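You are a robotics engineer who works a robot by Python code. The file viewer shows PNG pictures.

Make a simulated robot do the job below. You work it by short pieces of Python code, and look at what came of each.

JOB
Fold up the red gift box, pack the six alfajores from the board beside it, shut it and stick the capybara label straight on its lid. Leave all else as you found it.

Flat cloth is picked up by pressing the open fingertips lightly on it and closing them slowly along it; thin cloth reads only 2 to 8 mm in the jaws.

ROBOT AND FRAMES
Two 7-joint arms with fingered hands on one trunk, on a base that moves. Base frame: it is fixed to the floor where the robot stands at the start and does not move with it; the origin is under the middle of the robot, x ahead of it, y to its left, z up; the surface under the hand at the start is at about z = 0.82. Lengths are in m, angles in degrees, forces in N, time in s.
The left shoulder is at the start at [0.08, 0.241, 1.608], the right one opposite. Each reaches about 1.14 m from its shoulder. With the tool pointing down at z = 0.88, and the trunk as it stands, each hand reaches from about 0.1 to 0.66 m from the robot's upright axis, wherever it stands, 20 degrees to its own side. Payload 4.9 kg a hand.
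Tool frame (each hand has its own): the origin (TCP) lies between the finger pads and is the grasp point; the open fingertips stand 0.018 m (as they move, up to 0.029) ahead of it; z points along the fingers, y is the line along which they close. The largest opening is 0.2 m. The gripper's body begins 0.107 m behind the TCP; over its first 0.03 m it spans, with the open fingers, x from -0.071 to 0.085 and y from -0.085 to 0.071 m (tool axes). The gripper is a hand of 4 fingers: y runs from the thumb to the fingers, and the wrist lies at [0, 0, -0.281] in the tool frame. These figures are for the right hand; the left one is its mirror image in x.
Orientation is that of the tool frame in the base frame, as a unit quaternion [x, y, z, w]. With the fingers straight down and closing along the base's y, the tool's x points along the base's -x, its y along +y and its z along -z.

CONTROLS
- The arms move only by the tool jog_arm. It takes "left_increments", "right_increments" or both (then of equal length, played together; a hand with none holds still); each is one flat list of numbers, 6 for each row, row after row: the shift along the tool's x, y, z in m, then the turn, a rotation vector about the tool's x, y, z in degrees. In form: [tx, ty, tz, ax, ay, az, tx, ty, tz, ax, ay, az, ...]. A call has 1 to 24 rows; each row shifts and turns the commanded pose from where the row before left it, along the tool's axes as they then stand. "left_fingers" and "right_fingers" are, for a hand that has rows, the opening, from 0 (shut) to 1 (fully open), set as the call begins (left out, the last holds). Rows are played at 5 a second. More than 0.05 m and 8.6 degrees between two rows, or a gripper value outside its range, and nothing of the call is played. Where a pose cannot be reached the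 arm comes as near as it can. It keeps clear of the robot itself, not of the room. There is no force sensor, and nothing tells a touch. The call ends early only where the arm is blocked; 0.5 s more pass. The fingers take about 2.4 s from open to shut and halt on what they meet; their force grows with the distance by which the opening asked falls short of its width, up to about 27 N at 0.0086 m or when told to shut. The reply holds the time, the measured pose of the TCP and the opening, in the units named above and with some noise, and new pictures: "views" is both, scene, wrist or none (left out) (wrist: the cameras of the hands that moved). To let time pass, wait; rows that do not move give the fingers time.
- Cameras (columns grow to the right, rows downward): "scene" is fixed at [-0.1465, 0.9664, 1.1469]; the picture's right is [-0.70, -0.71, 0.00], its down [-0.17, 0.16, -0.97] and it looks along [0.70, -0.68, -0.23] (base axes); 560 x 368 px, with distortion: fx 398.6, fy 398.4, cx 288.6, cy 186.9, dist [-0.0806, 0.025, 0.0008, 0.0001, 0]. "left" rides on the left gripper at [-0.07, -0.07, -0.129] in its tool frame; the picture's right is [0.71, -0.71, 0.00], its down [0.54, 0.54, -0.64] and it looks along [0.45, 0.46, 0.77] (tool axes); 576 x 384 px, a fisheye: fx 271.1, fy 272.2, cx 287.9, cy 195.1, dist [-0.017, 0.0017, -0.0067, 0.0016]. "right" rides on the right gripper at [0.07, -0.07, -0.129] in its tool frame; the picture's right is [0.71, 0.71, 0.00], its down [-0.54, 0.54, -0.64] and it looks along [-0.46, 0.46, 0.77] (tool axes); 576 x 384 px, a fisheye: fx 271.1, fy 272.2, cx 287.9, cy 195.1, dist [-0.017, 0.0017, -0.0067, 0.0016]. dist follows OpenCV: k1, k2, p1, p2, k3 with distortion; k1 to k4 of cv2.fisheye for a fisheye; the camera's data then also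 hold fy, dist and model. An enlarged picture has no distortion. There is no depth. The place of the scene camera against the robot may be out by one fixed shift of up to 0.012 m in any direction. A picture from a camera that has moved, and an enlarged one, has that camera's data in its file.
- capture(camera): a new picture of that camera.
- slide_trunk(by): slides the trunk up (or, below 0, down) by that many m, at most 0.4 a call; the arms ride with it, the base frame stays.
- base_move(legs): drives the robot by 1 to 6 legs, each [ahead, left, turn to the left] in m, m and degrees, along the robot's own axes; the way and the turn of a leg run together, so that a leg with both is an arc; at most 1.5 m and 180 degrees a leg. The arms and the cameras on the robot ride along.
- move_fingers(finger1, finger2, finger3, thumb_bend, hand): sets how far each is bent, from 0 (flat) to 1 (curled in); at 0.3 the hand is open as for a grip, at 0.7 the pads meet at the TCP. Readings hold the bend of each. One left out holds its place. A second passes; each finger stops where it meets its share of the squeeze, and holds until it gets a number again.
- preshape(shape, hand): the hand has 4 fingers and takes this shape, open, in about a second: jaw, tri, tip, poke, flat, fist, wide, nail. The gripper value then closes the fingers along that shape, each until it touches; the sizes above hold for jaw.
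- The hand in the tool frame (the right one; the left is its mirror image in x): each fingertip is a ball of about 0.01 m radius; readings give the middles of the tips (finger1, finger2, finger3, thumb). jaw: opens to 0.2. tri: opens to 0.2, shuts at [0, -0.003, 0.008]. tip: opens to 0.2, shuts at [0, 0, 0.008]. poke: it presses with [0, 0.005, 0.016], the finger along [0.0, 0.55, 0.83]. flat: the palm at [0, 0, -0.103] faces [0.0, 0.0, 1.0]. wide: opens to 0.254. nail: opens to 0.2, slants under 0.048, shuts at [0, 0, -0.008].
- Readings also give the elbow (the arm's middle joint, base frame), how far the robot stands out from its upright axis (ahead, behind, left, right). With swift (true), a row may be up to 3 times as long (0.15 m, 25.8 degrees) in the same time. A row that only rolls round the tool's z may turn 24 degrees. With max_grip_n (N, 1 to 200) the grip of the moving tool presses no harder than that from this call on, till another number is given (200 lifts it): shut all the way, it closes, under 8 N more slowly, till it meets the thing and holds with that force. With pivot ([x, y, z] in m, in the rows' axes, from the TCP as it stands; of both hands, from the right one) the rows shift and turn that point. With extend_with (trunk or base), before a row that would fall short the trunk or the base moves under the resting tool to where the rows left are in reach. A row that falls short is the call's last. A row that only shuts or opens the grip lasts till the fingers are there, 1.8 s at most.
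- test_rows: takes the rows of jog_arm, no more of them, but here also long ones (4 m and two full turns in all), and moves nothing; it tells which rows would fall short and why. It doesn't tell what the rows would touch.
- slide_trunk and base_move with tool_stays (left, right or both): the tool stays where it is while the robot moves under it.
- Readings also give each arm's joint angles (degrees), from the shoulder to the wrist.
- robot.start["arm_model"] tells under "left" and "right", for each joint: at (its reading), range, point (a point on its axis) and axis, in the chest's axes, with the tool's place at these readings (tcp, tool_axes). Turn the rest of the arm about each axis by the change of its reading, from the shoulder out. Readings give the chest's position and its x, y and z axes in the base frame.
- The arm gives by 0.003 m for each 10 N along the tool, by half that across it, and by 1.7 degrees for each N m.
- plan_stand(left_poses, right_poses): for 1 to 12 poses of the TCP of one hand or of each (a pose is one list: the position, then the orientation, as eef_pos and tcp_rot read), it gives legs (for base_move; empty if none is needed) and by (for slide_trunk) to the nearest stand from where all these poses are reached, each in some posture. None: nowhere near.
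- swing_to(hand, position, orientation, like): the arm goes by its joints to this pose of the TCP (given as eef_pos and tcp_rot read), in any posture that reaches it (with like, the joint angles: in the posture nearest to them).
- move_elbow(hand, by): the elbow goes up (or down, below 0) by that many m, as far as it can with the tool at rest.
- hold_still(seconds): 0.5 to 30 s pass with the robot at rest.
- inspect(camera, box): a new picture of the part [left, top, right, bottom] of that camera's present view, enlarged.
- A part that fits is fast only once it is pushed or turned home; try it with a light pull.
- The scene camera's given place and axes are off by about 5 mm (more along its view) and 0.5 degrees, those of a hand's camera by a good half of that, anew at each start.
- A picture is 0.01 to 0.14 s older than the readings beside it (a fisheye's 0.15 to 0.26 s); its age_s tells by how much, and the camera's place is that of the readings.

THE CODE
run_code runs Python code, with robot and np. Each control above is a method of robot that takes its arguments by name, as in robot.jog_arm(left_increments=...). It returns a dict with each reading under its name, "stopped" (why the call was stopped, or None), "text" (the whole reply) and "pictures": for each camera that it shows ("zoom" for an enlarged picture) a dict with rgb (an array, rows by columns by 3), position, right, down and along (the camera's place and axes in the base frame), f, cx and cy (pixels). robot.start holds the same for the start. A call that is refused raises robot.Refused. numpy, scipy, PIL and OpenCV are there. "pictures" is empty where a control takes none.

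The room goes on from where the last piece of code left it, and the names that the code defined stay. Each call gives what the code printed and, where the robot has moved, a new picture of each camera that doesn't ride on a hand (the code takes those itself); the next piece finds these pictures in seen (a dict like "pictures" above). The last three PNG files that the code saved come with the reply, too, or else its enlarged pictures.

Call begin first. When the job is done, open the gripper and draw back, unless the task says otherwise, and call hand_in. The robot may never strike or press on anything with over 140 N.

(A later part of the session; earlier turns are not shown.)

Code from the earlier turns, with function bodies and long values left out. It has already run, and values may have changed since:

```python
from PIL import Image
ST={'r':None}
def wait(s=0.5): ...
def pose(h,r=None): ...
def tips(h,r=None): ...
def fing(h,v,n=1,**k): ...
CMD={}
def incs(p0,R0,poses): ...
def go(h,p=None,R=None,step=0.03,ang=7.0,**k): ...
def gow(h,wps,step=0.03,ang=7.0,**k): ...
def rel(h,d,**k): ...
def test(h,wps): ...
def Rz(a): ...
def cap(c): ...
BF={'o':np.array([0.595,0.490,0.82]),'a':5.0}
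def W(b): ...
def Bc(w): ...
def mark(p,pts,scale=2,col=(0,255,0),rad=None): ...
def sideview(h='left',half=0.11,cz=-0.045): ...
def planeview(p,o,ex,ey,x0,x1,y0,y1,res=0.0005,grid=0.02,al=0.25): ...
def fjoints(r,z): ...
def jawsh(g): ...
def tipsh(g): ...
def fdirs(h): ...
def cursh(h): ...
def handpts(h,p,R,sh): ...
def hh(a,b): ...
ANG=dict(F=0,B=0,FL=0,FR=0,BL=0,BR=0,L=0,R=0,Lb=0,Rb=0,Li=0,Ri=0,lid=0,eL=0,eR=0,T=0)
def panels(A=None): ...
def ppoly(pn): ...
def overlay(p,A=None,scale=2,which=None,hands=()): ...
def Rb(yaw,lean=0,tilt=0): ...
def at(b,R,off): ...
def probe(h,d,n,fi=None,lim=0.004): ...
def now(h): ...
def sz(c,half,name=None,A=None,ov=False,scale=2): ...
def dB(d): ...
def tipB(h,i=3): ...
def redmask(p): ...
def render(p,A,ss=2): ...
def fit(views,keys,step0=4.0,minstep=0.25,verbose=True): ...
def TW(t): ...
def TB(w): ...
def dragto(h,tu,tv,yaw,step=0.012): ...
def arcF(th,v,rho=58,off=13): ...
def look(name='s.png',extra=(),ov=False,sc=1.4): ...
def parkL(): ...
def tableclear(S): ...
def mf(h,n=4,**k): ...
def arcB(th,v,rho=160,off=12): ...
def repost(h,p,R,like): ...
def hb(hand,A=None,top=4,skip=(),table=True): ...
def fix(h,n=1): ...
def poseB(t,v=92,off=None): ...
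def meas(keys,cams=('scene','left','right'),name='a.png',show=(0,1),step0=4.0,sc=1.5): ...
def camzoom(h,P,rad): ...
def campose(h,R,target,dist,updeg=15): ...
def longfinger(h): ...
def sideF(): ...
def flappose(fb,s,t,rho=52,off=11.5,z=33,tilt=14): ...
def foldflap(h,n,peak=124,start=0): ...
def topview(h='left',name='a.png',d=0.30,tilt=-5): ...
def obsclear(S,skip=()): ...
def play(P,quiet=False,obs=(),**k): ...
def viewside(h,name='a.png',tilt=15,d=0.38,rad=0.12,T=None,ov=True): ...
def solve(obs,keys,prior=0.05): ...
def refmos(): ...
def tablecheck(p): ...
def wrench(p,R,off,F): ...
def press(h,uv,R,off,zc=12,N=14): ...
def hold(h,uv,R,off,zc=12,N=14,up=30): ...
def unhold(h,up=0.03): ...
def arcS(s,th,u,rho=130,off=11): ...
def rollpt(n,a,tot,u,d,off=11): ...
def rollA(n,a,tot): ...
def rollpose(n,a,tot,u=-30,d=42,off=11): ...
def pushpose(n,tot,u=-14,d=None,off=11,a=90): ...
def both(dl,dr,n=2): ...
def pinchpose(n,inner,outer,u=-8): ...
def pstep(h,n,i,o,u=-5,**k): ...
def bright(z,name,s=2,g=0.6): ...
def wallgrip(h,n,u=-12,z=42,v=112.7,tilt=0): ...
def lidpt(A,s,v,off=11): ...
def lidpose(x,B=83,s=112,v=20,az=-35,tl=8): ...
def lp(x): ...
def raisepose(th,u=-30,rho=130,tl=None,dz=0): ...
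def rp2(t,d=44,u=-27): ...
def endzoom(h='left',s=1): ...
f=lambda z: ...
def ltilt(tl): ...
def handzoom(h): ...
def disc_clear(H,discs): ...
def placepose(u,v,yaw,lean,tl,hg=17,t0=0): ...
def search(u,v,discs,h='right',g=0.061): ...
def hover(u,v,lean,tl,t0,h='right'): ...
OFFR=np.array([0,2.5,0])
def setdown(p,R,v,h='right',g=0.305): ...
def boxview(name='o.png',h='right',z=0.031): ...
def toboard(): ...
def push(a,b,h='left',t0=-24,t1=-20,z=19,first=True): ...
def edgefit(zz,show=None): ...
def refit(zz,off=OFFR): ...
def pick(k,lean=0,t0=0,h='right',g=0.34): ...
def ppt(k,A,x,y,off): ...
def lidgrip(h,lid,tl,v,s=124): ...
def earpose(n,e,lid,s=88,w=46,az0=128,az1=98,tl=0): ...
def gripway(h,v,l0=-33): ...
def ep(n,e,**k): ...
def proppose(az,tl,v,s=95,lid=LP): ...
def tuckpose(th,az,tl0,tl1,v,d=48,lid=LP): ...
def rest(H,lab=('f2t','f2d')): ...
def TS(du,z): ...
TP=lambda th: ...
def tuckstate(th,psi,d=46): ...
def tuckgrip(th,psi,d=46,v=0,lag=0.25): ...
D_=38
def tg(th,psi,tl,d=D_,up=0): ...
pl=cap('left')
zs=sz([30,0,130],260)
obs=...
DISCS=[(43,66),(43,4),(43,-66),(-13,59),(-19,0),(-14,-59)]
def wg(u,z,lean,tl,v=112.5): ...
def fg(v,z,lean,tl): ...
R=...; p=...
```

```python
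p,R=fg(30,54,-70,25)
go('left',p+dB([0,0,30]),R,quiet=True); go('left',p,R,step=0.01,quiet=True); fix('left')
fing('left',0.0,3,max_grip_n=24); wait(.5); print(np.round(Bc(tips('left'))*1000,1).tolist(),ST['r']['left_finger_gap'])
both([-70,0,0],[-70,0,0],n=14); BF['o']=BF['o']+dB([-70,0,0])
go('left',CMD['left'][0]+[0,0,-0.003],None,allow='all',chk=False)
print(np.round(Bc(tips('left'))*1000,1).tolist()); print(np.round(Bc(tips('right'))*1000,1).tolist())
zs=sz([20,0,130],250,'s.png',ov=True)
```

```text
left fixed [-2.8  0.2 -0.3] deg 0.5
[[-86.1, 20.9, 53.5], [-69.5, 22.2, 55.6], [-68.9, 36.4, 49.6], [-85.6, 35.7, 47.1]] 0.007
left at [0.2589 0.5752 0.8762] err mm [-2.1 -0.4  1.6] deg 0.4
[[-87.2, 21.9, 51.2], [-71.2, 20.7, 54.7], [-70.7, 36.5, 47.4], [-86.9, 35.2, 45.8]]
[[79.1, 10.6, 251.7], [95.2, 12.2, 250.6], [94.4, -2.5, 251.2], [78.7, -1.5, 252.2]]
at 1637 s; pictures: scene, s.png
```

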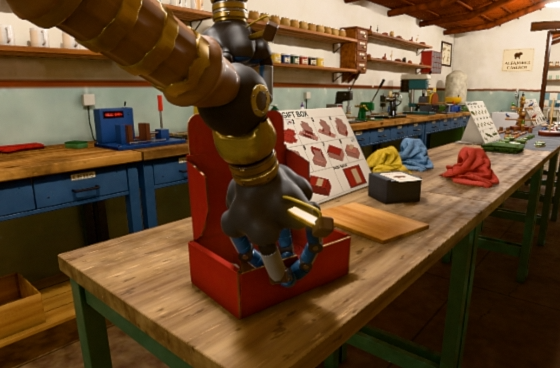

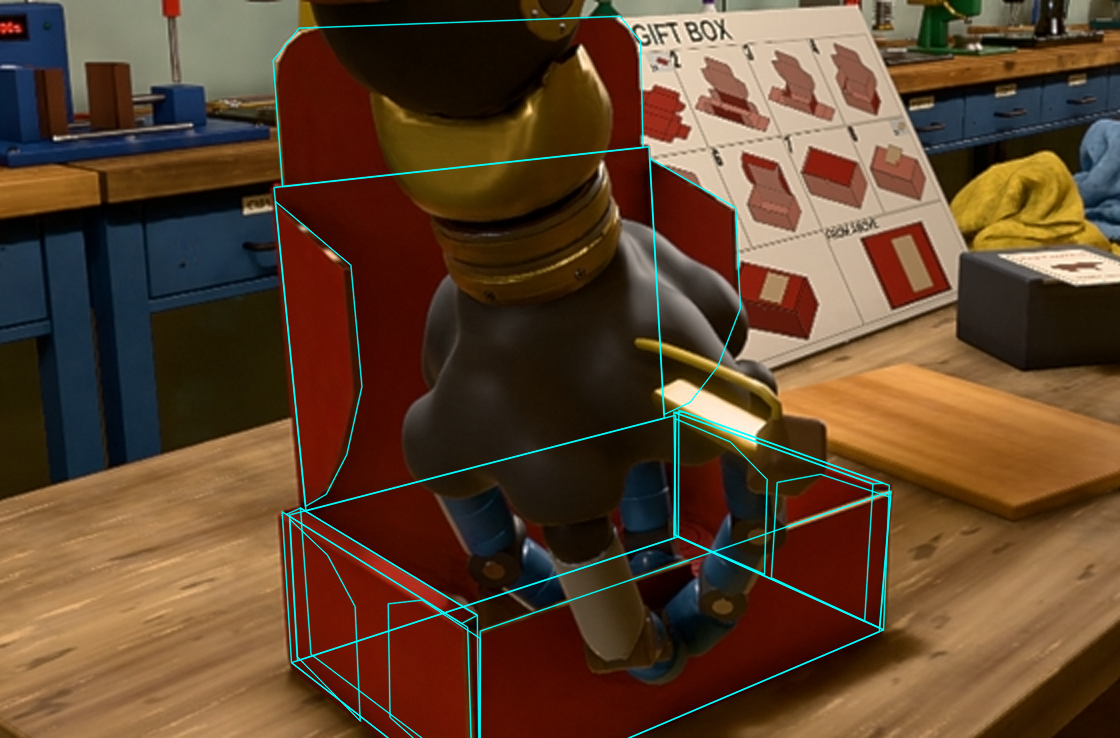

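```python
ANG['B']=89
seq=[(0,7,-3),(2,9,15),(8,11,28),(16,12,34),(30,13,40),(50,15,42)]
print(min(hh(handpts('right',*tg(*s),jawsh(0.005)),now('left')) for s in seq+[(70,16,42),(92,17,42)]))
gow('right',[tg(*s) for s in seq],step=0.003,ang=3,allow='all')
print(np.round(Bc(tips('right'))*1000,1).tolist())
zs=sz([90,0,170],200); Image.fromarray(overlay(zs,tuckstate(50,15,D_),2)).save('s.png')
```

```text
(30, 'cam', 'palm')
right at [0.4531 0.5354 1.0616] err mm [-0.9  3.7 -0.7] deg 0.5
[[113.9, 12.0, 230.8], [128.3, 13.9, 242.6], [127.6, -2.8, 241.0], [115.1, -1.0, 231.3]]
at 1642 s; pictures: scene, s.png
```

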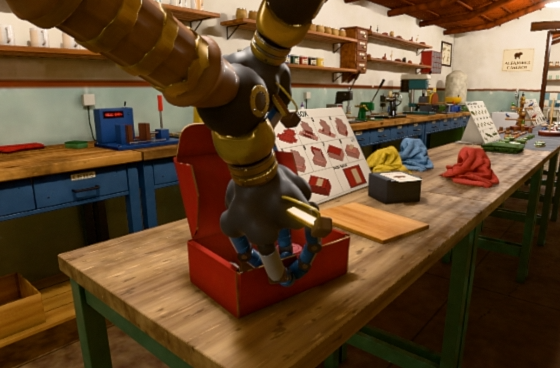

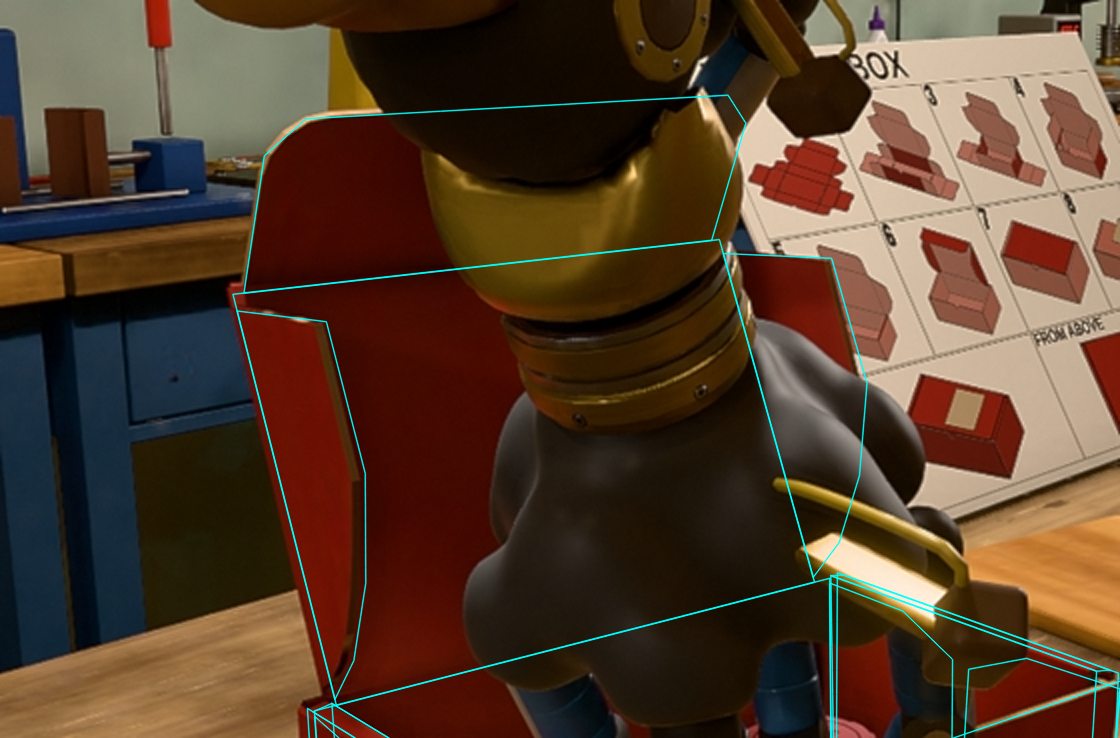

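```python
gow('right',[tg(*s) for s in [(70,16,43),(85,17,45),(96,18,46)]],step=0.003,ang=3,allow='all')
print(np.round(Bc(tips('right'))*1000,1).tolist(),hh(now('left'),now('right')))
zs=sz([90,0,170],200); Image.fromarray(overlay(zs,tuckstate(96,18,D_),2)).save('s.png')
```

```text
right at [0.4576 0.5333 1.0418] err mm [3.2 1.7 7. ] deg 1.1
[[120.0, 11.5, 211.8], [132.9, 12.0, 224.0], [131.4, -3.6, 222.9], [120.8, -2.1, 211.5]] (21, 'palm', 'cam')
at 1645 s; pictures: scene, s.png
```

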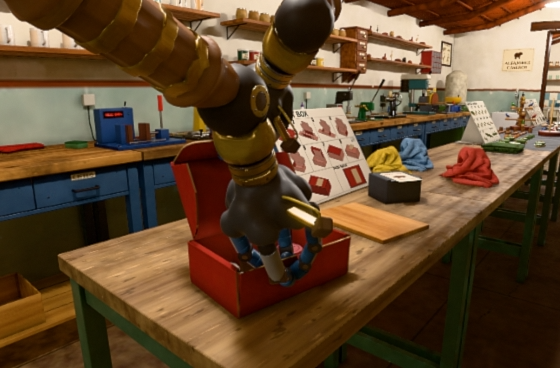

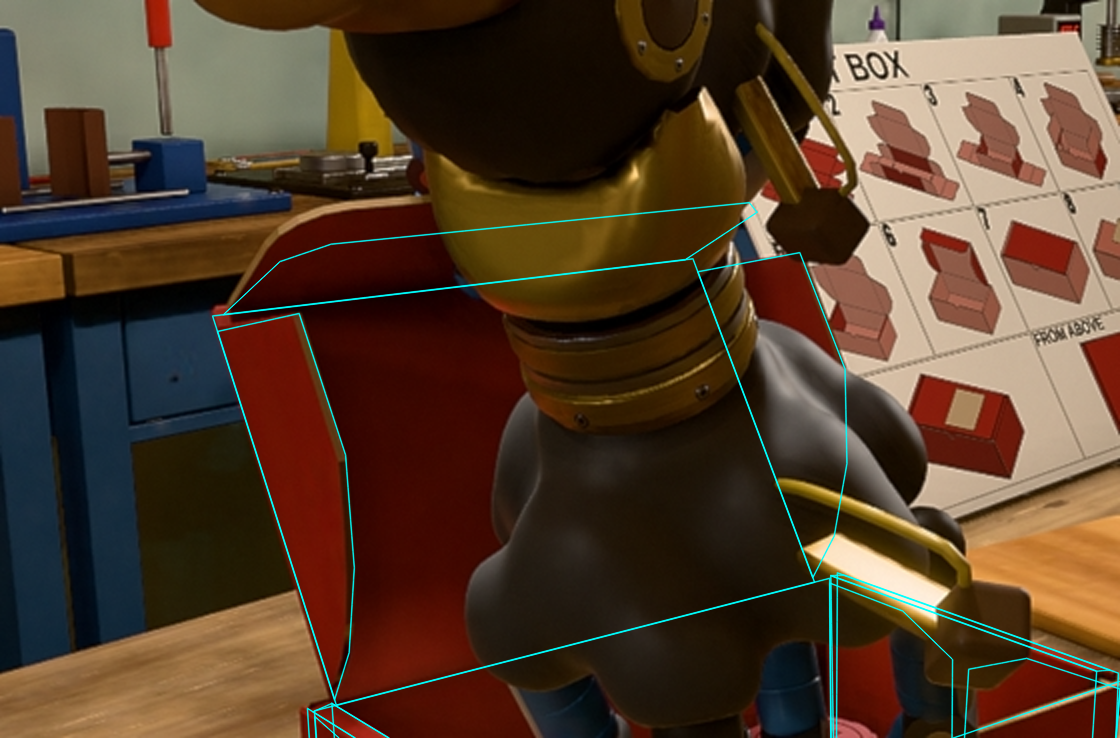

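```python
print(ST['r']['text'][:900])
print(robot.test_rows(right_increments=incs(*CMD['right'],[(CMD['right'][0]+[0,0,-0.005],CMD['right'][1])]))['text'][:400])
print(ST['r']['right_joint angles'],ST['r']['right_fingertips'])
pr=cap('right'); Image.fromarray(overlay(pr,tuckstate(82,18,D_),2)).save('r.png')
```

```text
time: 1644.7
left_eef_pos: [0.2614, 0.575, 0.8756]
left_tcp_rot: [0.915, 0.34, -0.019, 0.219]
left_finger_gap: 0.0073
left_shape: jaw
left_bend: [0.7, 0.7, 0.7, 0.68]
left_fingertips: [[-0.0099, -0.0003, 0.0073], [0.0, 0.0122, 0.0069], [0.0121, -0.0002, 0.0068], [-0.0007, -0.01, 0.0058]]
left_joint angles: [55.7, 65.6, -136.0, 114.9, 43.4, -39.9, 26.5]
left_elbow: [0.106, 1.0332, 1.3332]
right_eef_pos: [0.4576, 0.5333, 1.0418]
right_tcp_rot: [0.387, 0.832, 0.142, 0.371]
right_finger_gap: 0.0069
right_shape: jaw
right_bend: [0.7, 0.7, 0.7, 0.69]
right_fingertips: [[0.0106, -0.0007, 0.0062], [-0.0014, 0.0123, 0.0073], [-0.0113, 0.0001, 0.0069], [0.0006, -0.01, 0.007]]
right_joint angles: [10.5, 81.4, -126.6, 112.0, 26.1, -89.2, 86.9]
right_elbow: [0.366, 0.2153, 1.454]
right joints allow a turn about the tool's z of: [160.0, -280.0]
trunk travel left (down, up): [-0.565, 0.275]
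robot x, y,
every row is in reach
right fingertips at the last pose, as now bent (base frame): [[0.455, 0.54, 1.019], [0.467, 0.54, 1.031], [0.466, 0.525, 1.031], [0.455, 0.527, 1.019]]
[10.5, 81.4, -126.6, 112.0, 26.1, -89.2, 86.9] [[0.0106, -0.0007, 0.0062], [-0.0014, 0.0123, 0.0073], [-0.0113, 0.0001, 0.0069], [0.0006, -0.01, 0.007]]
at 1645 s; pictures: scene, r.png
```

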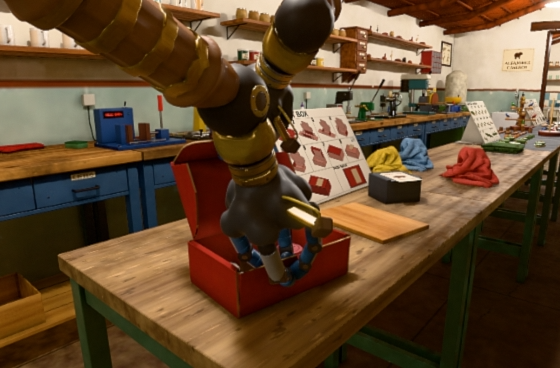

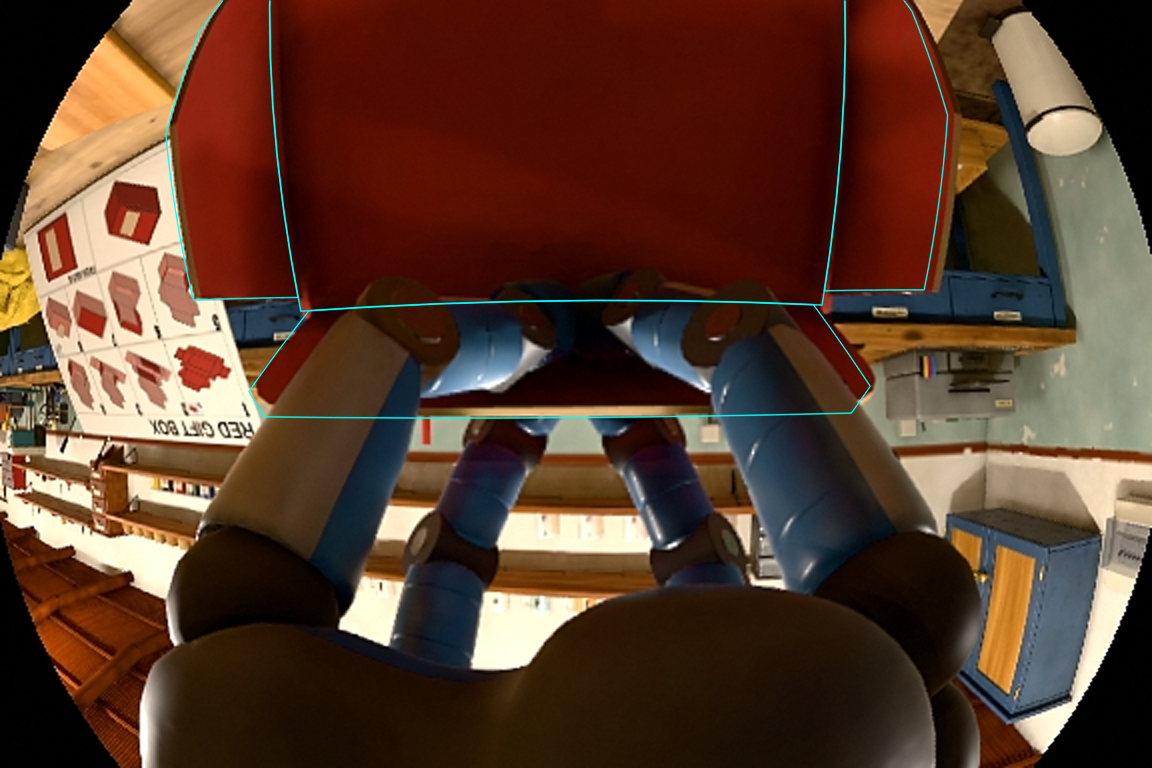

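```python
wait(.6); print(np.round((pose('right')[0]-CMD['right'][0])*1000,1))
fix('right')
print(np.round(Bc(tips('right'))*1000,1).tolist(),hh(now('left'),now('right')),ST['r']['right_joint angles'],np.round((pose('left')[0]-CMD['left'][0])*1000,1))
zs=sz([110,60,190],110); Image.fromarray(overlay(zs,tuckstate(96,18,D_),2)).save('s.png')
```

```text
[3.1 1.7 6.7]
right fixed [1.3 1.1 1. ] deg 1.1
[[118.9, 10.6, 205.8], [130.7, 11.5, 218.3], [131.7, -3.0, 218.6], [119.0, -3.0, 205.6]] (16, 'palm', 'cam') [10.2, 80.9, -126.9, 111.5, 26.1, -89.4, 86.5] [-0.6 -1.   2.1]
at 1646 s; pictures: scene, s.png
```

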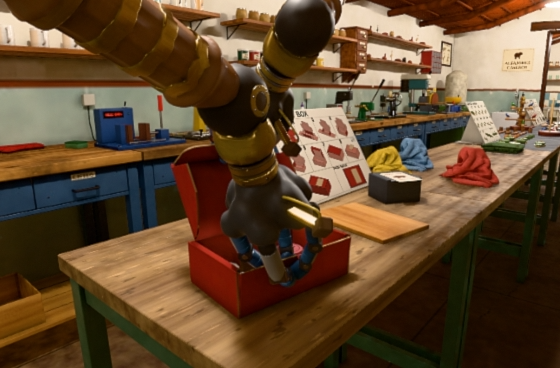

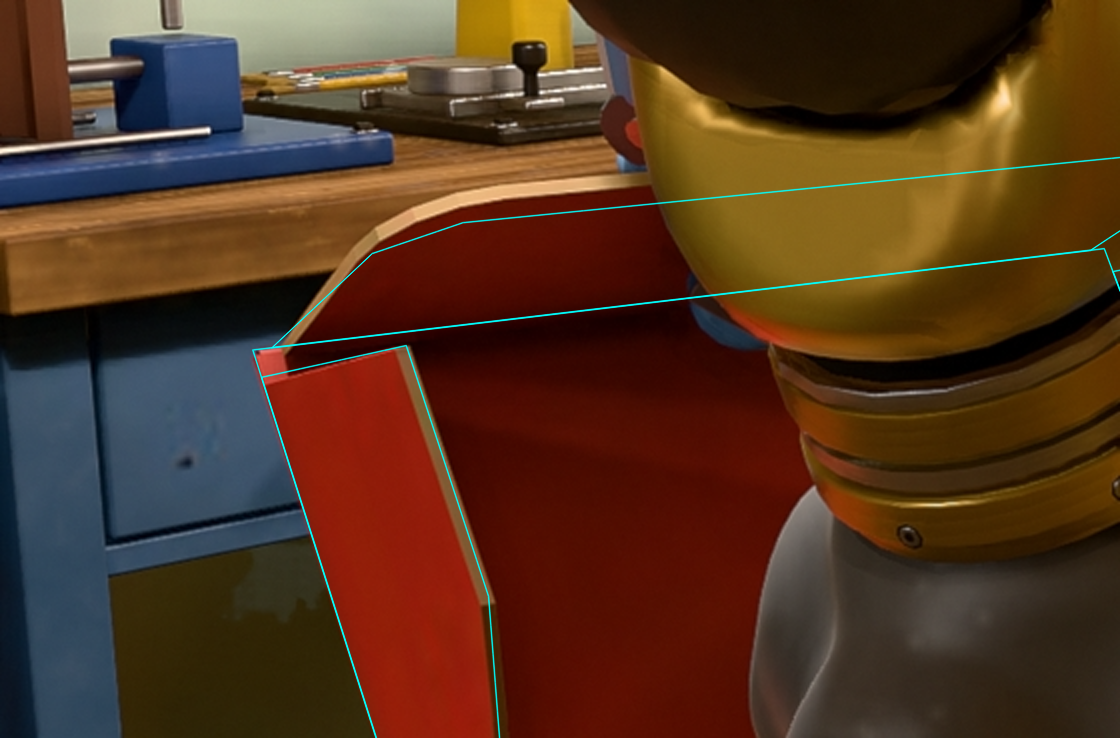

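```python
go('right',*tg(104,21,45),step=0.003,ang=3,allow='all'); print(hh(now('left'),now('right')))
zs=sz([110,60,190],110); Image.fromarray(overlay(zs,tuckstate(98,21,D_),2)).save('a.png')
gow('right',[tg(85,16,45),tg(66,8,45)],step=0.004,ang=3,allow='all')
fing('right',0.25,6,max_grip_n=200); wait(.8)
p,R=CMD['right']; go('right',p-R.apply([0,0,0.03])+[0,0,0.012],None,step=0.01,allow='all'); print(hh(now('left'),now('right')))
go('right',CMD['right'][0]+dB([-15,-20,60]),Rb(45,0,25),allow='all'); wait(.6)
ANG.update(lid=-15,T=65)
zs=sz([70,0,150],220,'s.png',ov=True)
```

```text
right at [0.4636 0.5318 1.0289] err mm [3.9 0.6 1.5] deg 1.4
(15, 'palm', 'cam')
right at [0.4312 0.5336 1.0534] err mm [-1.   0.3 -5.2] deg 0.5
right at [0.4107 0.5349 1.084 ] err mm [-0.4 -0.  -7.8] deg 0.9
(53, 'palm', 'cam')
right at [0.3963 0.5169 1.1454] err mm [ 1.7  0.8 -6.4] deg 0.7
at 1657 s; pictures: scene, a.png, s.png
```

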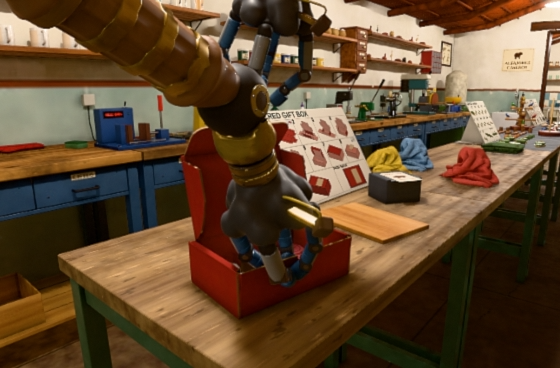

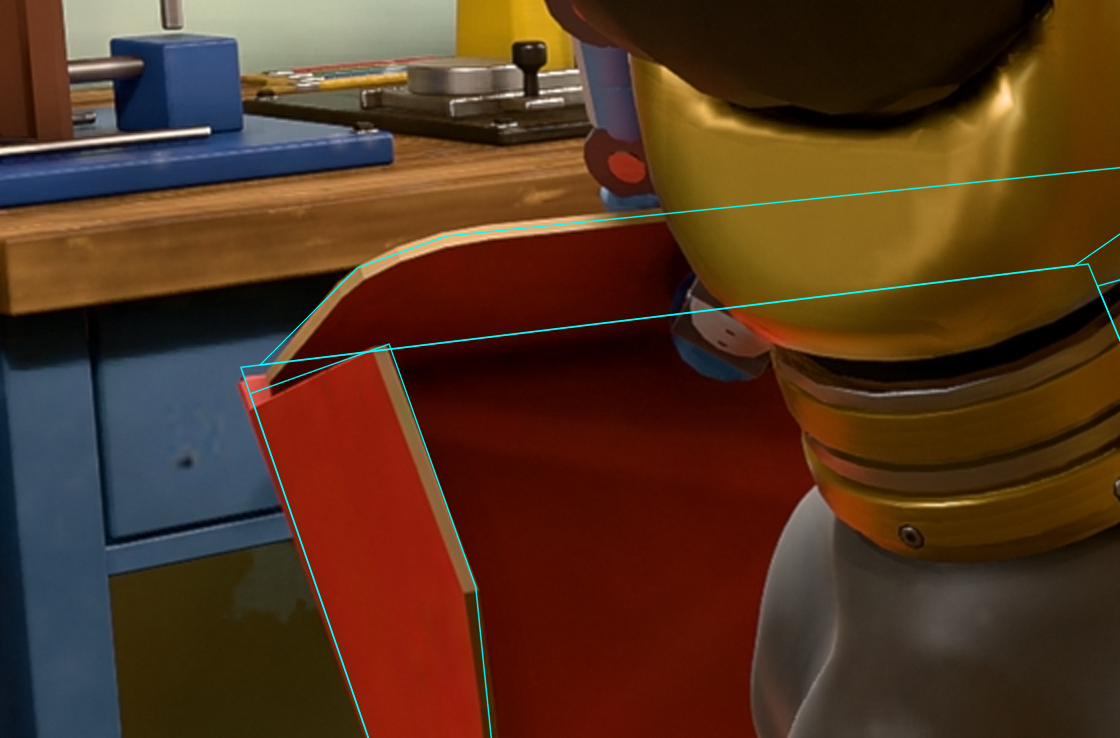

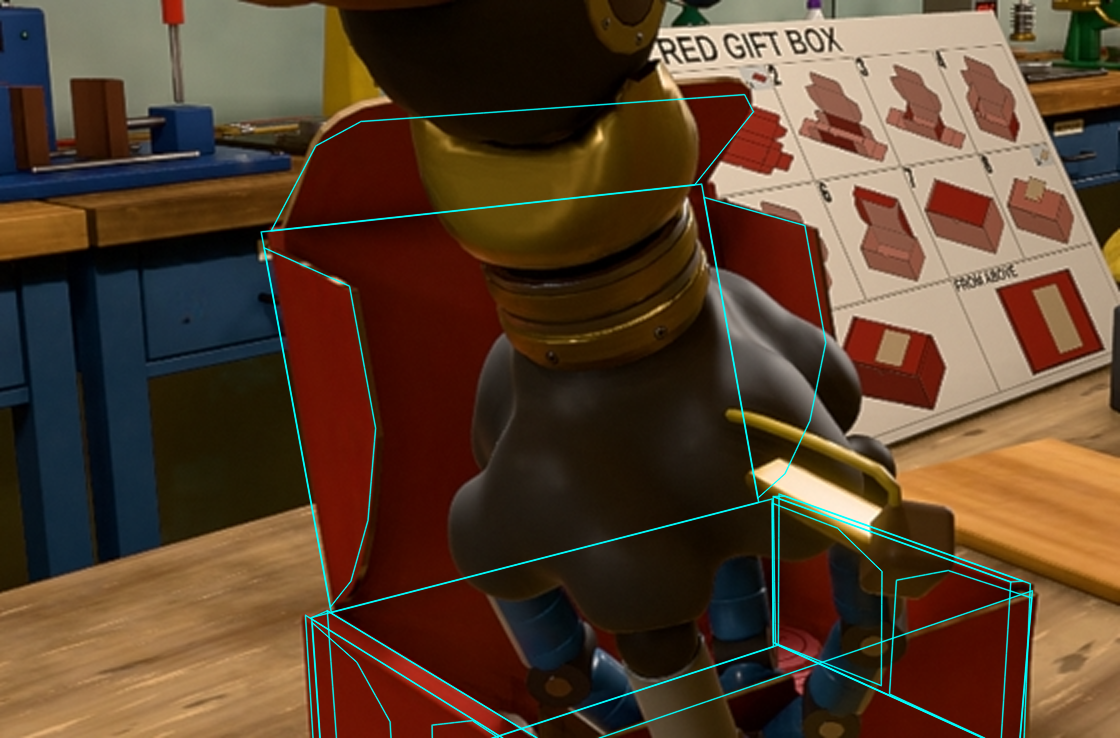

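```python
fix('right')
obs=[(zs,2,'lid',(291,105),(259,232)),(zs,2,'lid',(291,-105),(714,187)),(zs,2,'T',(352,95),(338,112)),(zs,2,'T',(352,-95),(760,84)),(zs,2,'eL',(262,169),(356,288)),(zs,2,'eR',(262,-169),(818,230)),(zs,2,'F',(-147,-113),(1036,595)),(zs,2,'L',(76.5,190),(305,618))]
solve(obs,['u','v','a','lid','T'])
th0=ANG['T']; t=np.radians(th0); psi=(90-ANG['B'])-ANG['lid']-np.degrees(np.arctan2(D_*np.sin(t),145+D_*np.cos(t))); print(th0,psi)
seq=[(th0,psi,42),(70,14,42),(88,22,42),(107,28,42)]
print([hh(handpts('right',*tg(*s),jawsh(0.005)),now('left')) for s in seq],test('right',[tg(*s) for s in seq])[:40])
gow('right',[tg(th0,psi,40,up=70),tg(th0,psi,42,up=40),tg(th0,psi,42)],step=0.015,quiet=True); fix('right')
fing('right',0.0,3,max_grip_n=26); wait(.5); print(np.round(Bc(tips('right'))*1000,1).tolist(),ST['r']['right_finger_gap'])
gow('right',[tg(*s) for s in seq[1:]],step=0.003,ang=3,allow='all'); wait(.5)
print(np.round(Bc(tips('right'))*1000,1).tolist(),hh(now('left'),now('right')))
zs=sz([130,60,170],110); Image.fromarray(overlay(zs,tuckstate(107,28,D_),2)).save('a.png')
```

```text
right fixed [-1.  -1.5 -1.1] deg 0.3
box [0.3318 0.541  0.82  ] yaw -5.00 {'lid': -13.2, 'T': 55.8} res [8, -1, 0, -3, -3, 2, -5, 3, -1, 5, -1, 1, 3, 2, -1, -3]
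55.802983437718176 3.512306244586851
[(41, 'cam', 'palm'), (37, 'cam', 'palm'), (27, 'cam', 'palm'), (19, 'cam', 'palm')] every row is in reach
right fingertips a
right fixed [ 0.2  1.1 -1.1] deg 0.4
[[81.4, 10.7, 232.8], [93.7, 11.0, 243.7], [93.5, -3.8, 243.3], [81.2, -4.8, 233.6]] 0.0099
right at [0.4748 0.5314 1.0228] err mm [ 5.3 -0.1  4.1] deg 1.5
[[142.2, 9.3, 192.3], [155.0, 10.0, 204.9], [154.7, -3.5, 203.5], [141.7, -5.0, 193.3]] (22, 'palm', 'cam')
at 1671 s; pictures: scene, a.png
```

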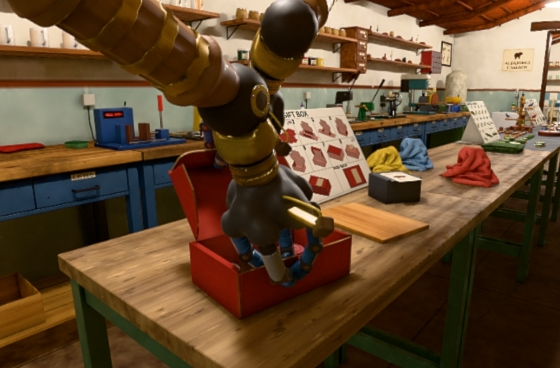

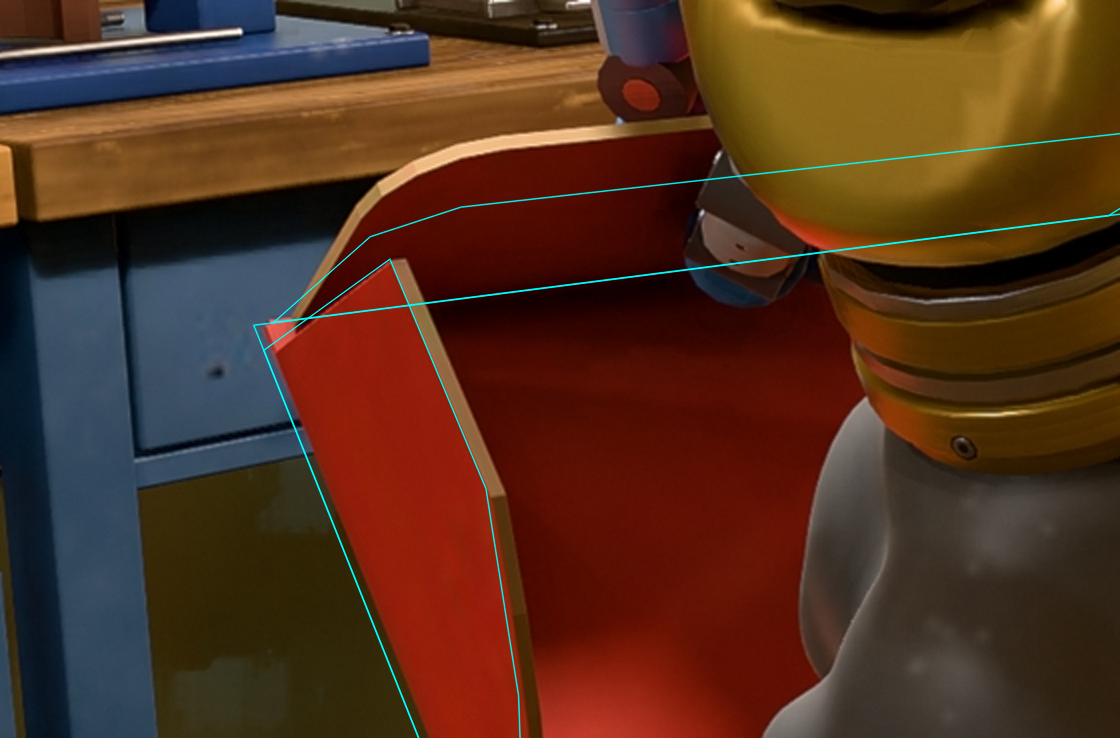

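```python
print(ST['r']['right_fingertips'],ST['r']['right_bend'],ST['r']['right_joint angles'])
print('left err',np.round((pose('left')[0]-CMD['left'][0])*1000,1),np.degrees((pose('left')[1]*CMD['left'][1].inv()).as_rotvec()))
print('right rot err (box)',Rz(-BF['a']).apply(np.degrees((pose('right')[1]*CMD['right'][1].inv()).as_rotvec())))
print([ (j['range']) for j in robot.start['arm_model']['right']['joints']] if 'joints' in robot.start['arm_model']['right'] else robot.start['arm_model']['right'])
camR=pose('right')[0]+pose('right')[1].apply([0.076,-0.076,-0.14]); z=sz(Bc(camR)*1000,110); bright(z,'a.png')
```

```text
[[0.0102, -0.0011, 0.0069], [-0.0019, 0.0121, 0.0066], [-0.0107, 0.0017, 0.0073], [-0.0001, -0.011, 0.0058]] [0.7, 0.7, 0.7, 0.67] [10.8, 81.6, -126.8, 108.0, 29.2, -83.2, 84.8]
left err [-2.9 -1.5  1.8] [-0.4033  0.3137  0.1989]
right rot err (box) [ 0.2482 -1.4627  0.1675]
{'at': [8.55, 32.04, -46.16, 94.3, 24.95, -115.32, -45.81], 'range': [[-107.0, 107.0], [-66.0, 124.0], [-147.0, 147.0], [2.0, 147.0], [-164.0, 164.0], [-115.0, 115.0], [-172.0, 172.0]], 'point': [[0.073, -0.2434, 0.1104], [0.0734, -0.2433, 0.0001], [0.1443, -0.2537, -0.1133], [0.338, -0.2521, -0.3627], [0.4471, -0.1702, -0.3392], [0.6281, 0.0065, -0.2175], [0.6286, 0.0066, -0.2875]], 'axis': [[0.0041, 0.0014, -1.0], [-0.1487, -0.9889, -0.002], [0.5281, -0.0777, -0.8456], [0.5, -0.7764, 0.3836], [0.6449, 0.6294, 0.4335], [0.6972, -0.7169, 0.0038], [0.0073, 0.0018, -1.0]], 'slides': [False, False, False, False, False, False, False], 'tcp': [0.6302, 0.007, -0.4982], 'tool_axes': [[-1.0, -0.0001, -0.0073], [-0.0001, 1.0, 0.0018], [0.0073, 0.0018, -1.0]]}
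at 1671 s; pictures: a.png
```

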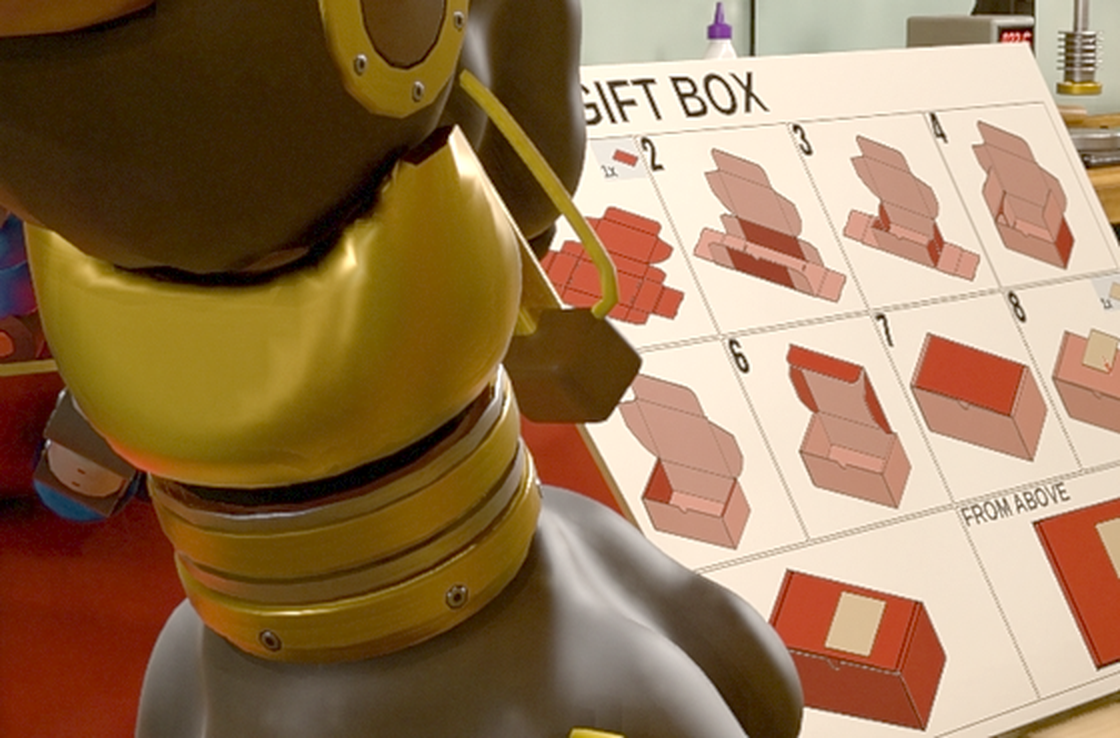

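```python
go('right',*tg(118,31,44),step=0.003,ang=3,allow='all'); wait(.5); print(hh(now('left'),now('right')))
zs=sz([130,60,170],110); Image.fromarray(overlay(zs,{'T':106,'lid':-45},2)).save('a.png')
gow('right',[tg(95,22,45),tg(72,6,48)],step=0.004,ang=3,allow='all')
fing('right',0.25,6,max_grip_n=200); wait(.8)
p,R=CMD['right']; go('right',p-R.apply([0,0,0.035])+[0,0,0.012],None,step=0.01,allow='all'); print(hh(now('left'),now('right')))
go('right',CMD['right'][0]+dB([-15,-30,70]),Rb(45,0,20),allow='all'); 
fing('left',0.2,6,max_grip_n=200); wait(.6)
rel('left',dB([-3,8,45]),step=0.012,allow='all',quiet=True); rel('left',dB([-25,70,50]),quiet=True,allow='all'); go('left',W([0.03,0.33,0.22]),Rb(-45,0,0),quiet=True); wait(.5)
ANG.update(lid=-15,T=70)
zs=sz([40,0,130],240,'s.png',ov=True)
```

```text
right at [0.4783 0.5329 1.0138] err mm [6.3 1.6 5. ] deg 1.1
(16, 'palm', 'cam')
right at [0.4198 0.5385 1.054 ] err mm [-1.2  2.8 -1.8] deg 0.5
right at [0.3954 0.5384 1.0923] err mm [0.3 0.4 1.1] deg 0.4
(44, 'wrist', 'palm')
right at [0.3783 0.5103 1.1616] err mm [0.8 0.9 0.4] deg 0.4
at 1691 s; pictures: scene, a.png, s.png
```

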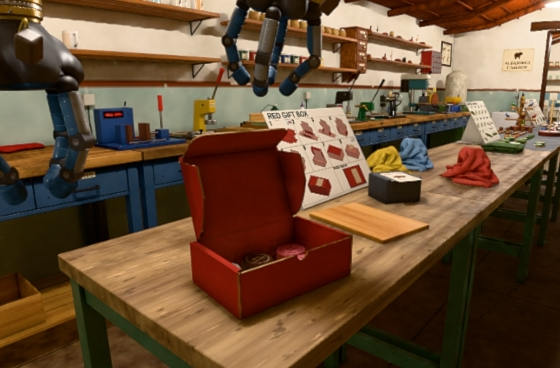

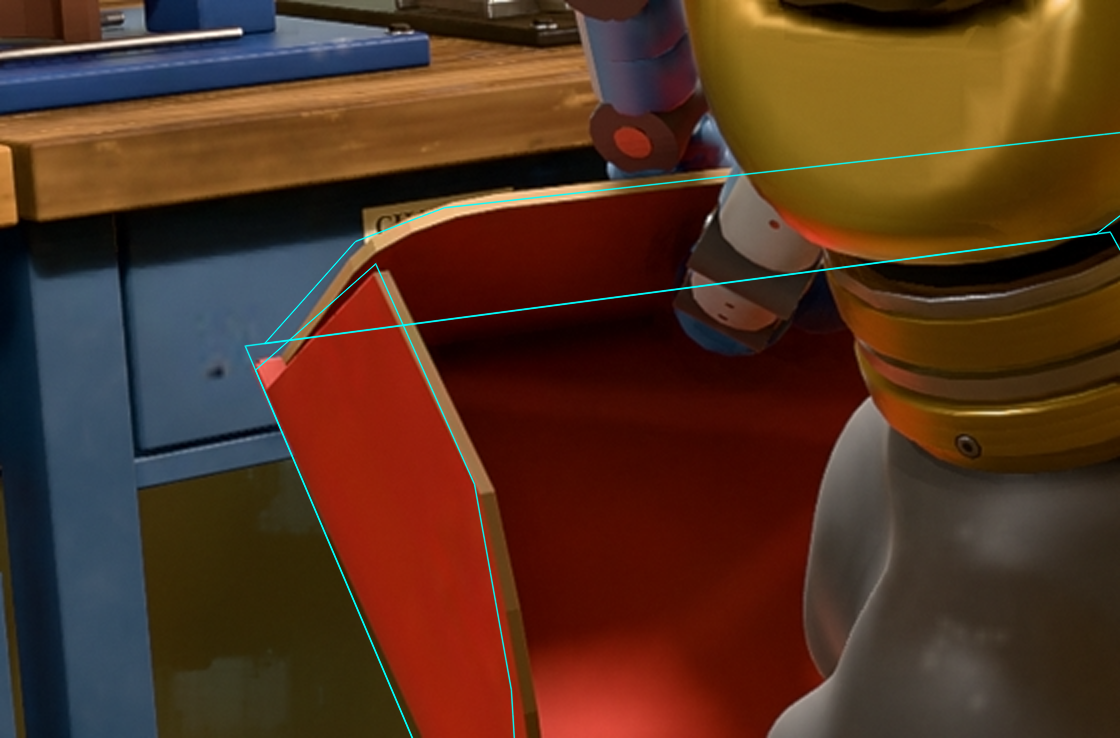

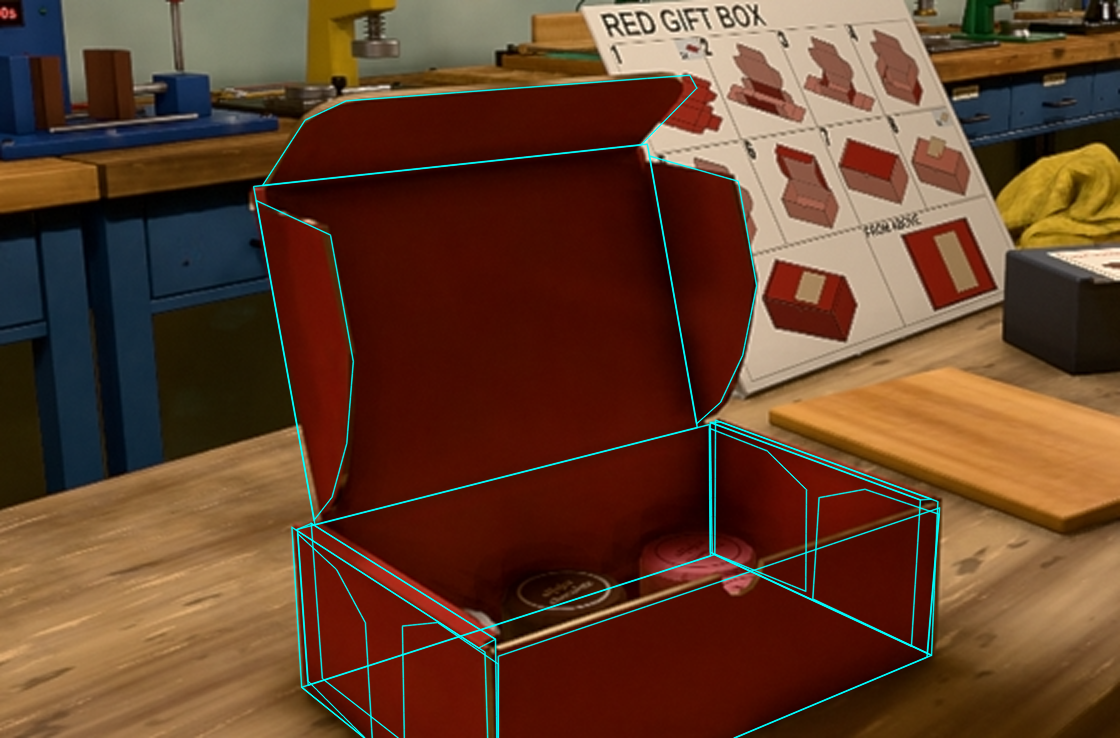

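```python
RV=Rb(45,0,10); pv=campose('right',RV,W([-0.01,0,0.07]),0.36,14); print(np.round(Bc(pv)*1000)); go('right',pv,RV,right_fingers=0.9); wait(1.5)
zr=camzoom('right',W([0.0,0,0.08]),0.16); Image.fromarray(overlay(zr,None,2)).save('r.png')
zs=sz([0,0,60],170,'s.png',ov=True)
```

```text
[-103.   -0.  251.]
right at [0.2303 0.5509 1.0709] err mm [ 1.   0.9 -0.3] deg 0.4
at 1695 s; pictures: scene, r.png, s.png
```

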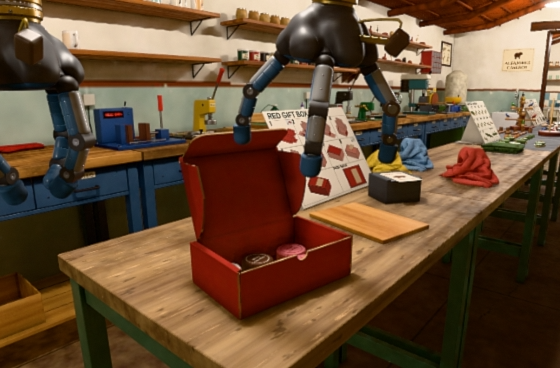

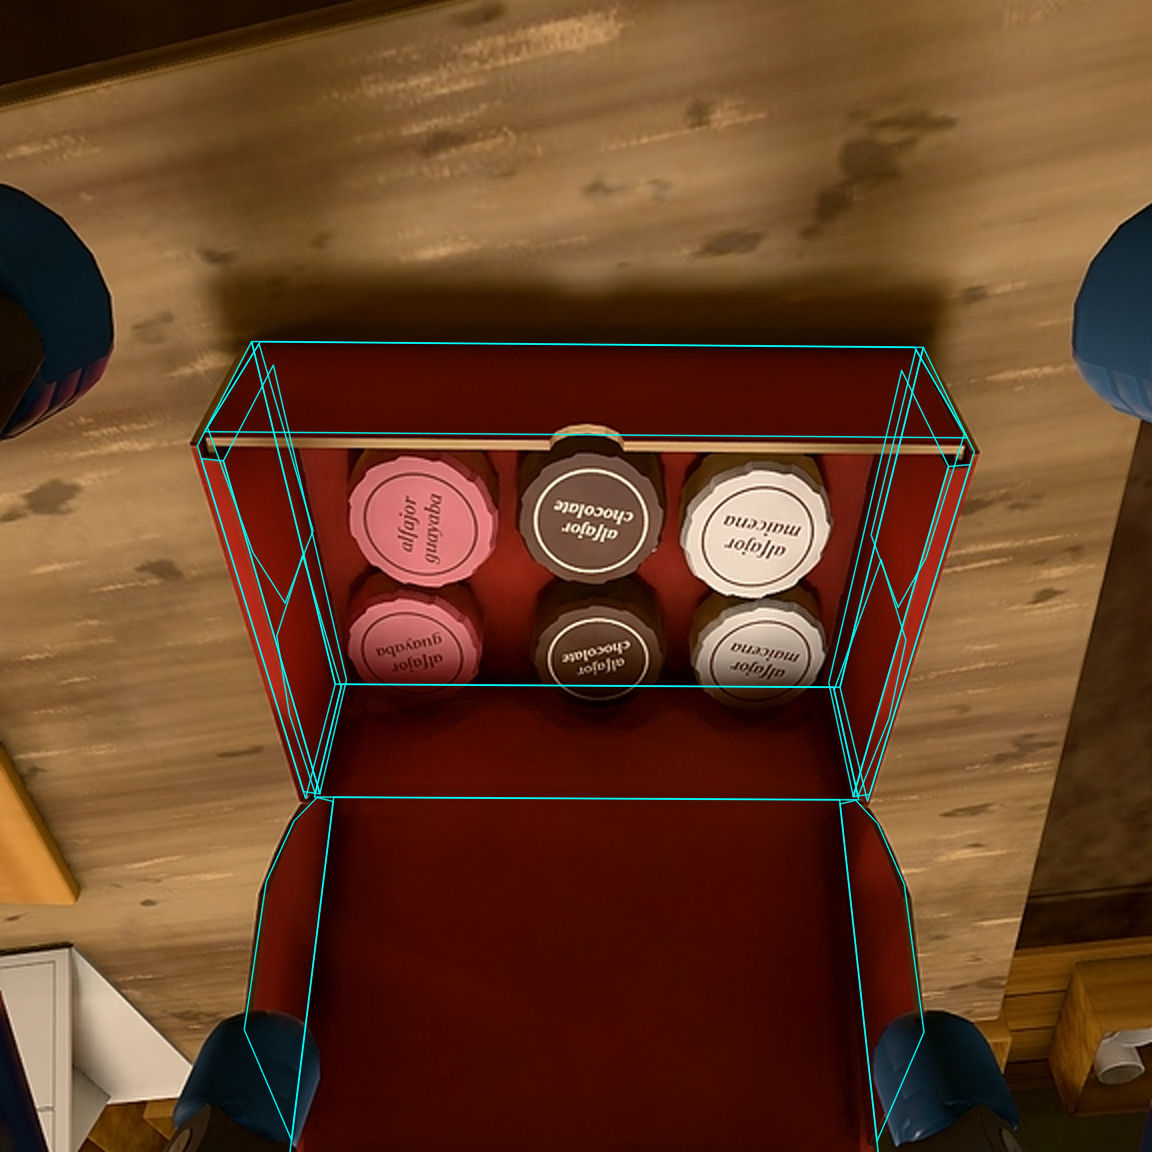

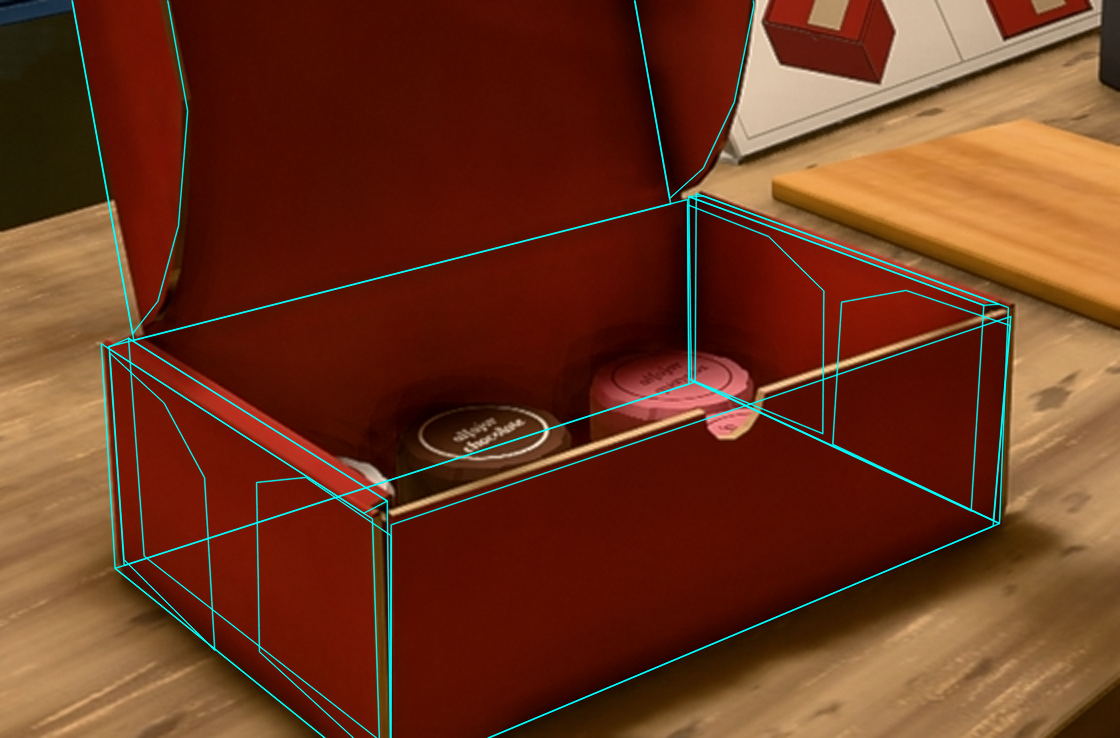

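```python
ANG.update(F=90.3,B=89,T=70,lid=-15,eL=89.6,eR=89.6); BF['o']=BF['o']+dB([0,-1,0])
def Aal(al,th=None): return {'lid':180-ANG['B']-al,'T':ANG['T'] if th is None else th}
def farpose(al,s,tl,sep,th=None,v=0):
    far=ppt('lid',Aal(al,th),146+s,v,-11.8); R=Rb(45,0,tl); d=np.array([np.cos(np.radians(tl)),0,np.sin(np.radians(tl))])
    return at(far-d*sep/2+OFFR,R,[0,0,0.008]),R
gs=lambda sep:(sep*np.sqrt(2)-20)/200
S1=[(al,122,np.interp(al,[32,70,105],[2,-12,-14])) for al in (116,110,100,90,80,70,60,50,40,32)]
for al,s,tl in S1:
    H=handpts('right',*farpose(al,s,tl,100),jawsh(gs(100)*.2)); print(al,hb(rest(H,('f2t','f3t')),Aal(min(al,106)),3))
p,R=farpose(*S1[0],100); print(test('right',[(p+[0,0,0.1],R)]+[farpose(*x,100) for x in S1[::3]])[:100])
```

```text
116 [(3, 'T', 'f1m'), (21, 'lid', 'f2d'), (36, 'eL', 'f1d')]
110 [(8, 'lid', 'f2d'), (12, 'T', 'f3d'), (39, 'eL', 'f2d')]
100 [(1, 'lid', 'f2d'), (6, 'T', 'f2d'), (36, 'eL', 'f2d')]
90 [(2, 'lid', 'f3d'), (8, 'T', 'f2d'), (37, 'eL', 'f2d')]
80 [(3, 'T', 'f1d'), (3, 'lid', 'f3d'), (38, 'eL', 'f2d')]
70 [(0, 'T', 'f1t'), (4, 'lid', 'f2d'), (38, 'eL', 'f2d')]
60 [(4, 'lid', 'f3d'), (5, 'T', 'f1t'), (39, 'eL', 'f2d')]
50 [(5, 'lid', 'f3d'), (13, 'T', 'f1t'), (39, 'eL', 'f2d')]
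40 [(5, 'lid', 'f2d'), (14, 'T', 'f3d'), (39, 'eL', 'f2d')]
32 [(5, 'lid', 'f2d'), (14, 'T', 'f2d'), (39, 'eL', 'f2d')]
every row is in reach
right fingertips at the last pose, as now bent (base frame): [[0.197, 0.625, 0
at 1695 s; pictures: scene
```

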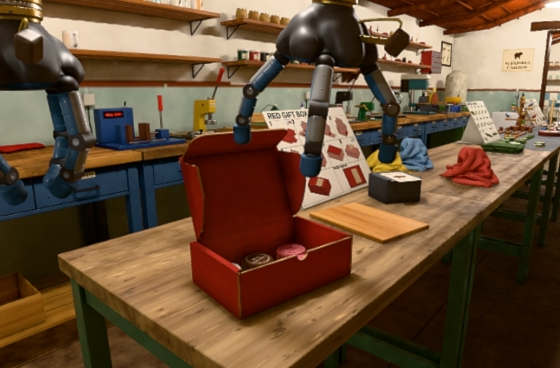

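```python
SEP=122
print([hb(rest(handpts('right',*farpose(*x,SEP),jawsh(gs(SEP)*.2)),('f2t','f3t','f2d','f3d')),Aal(min(x[0],106)),1) for x in S1])
p,R=farpose(*S1[0],SEP)
gow('right',[(W([-0.03,0,0.34]),Rb(45,0,0)),(p+[0,0,0.10],R)],right_fingers=float(gs(SEP)),quiet=True); go('right',p,R,step=0.015); fix('right')
gow('right',[farpose(*x,SEP) for x in S1[1:7]],step=0.008,ang=3,allow='all')
zs=sz([20,0,100],220); Image.fromarray(overlay(zs,Aal(60),2)).save('s.png')
```

```text
[[(19, 'T', 'f4p')], [(14, 'T', 'f2m')], [(9, 'T', 'f2m')], [(13, 'T', 'f3m')], [(17, 'T', 'f3m')], [(21, 'T', 'f2m')], [(24, 'T', 'f2m')], [(26, 'T', 'f3m')], [(28, 'lid', 'f2m')], [(30, 'lid', 'f2m')]]
right at [0.4142 0.5367 1.017 ] err mm [-0.5  1.4 -2.5] deg 0.6
right fixed [-0.2 -1.3  0.4] deg 0.4
right at [0.2985 0.5452 1.0228] err mm [ 0.2 -0.2  2. ] deg 0.4
at 1703 s; pictures: scene, s.png
```

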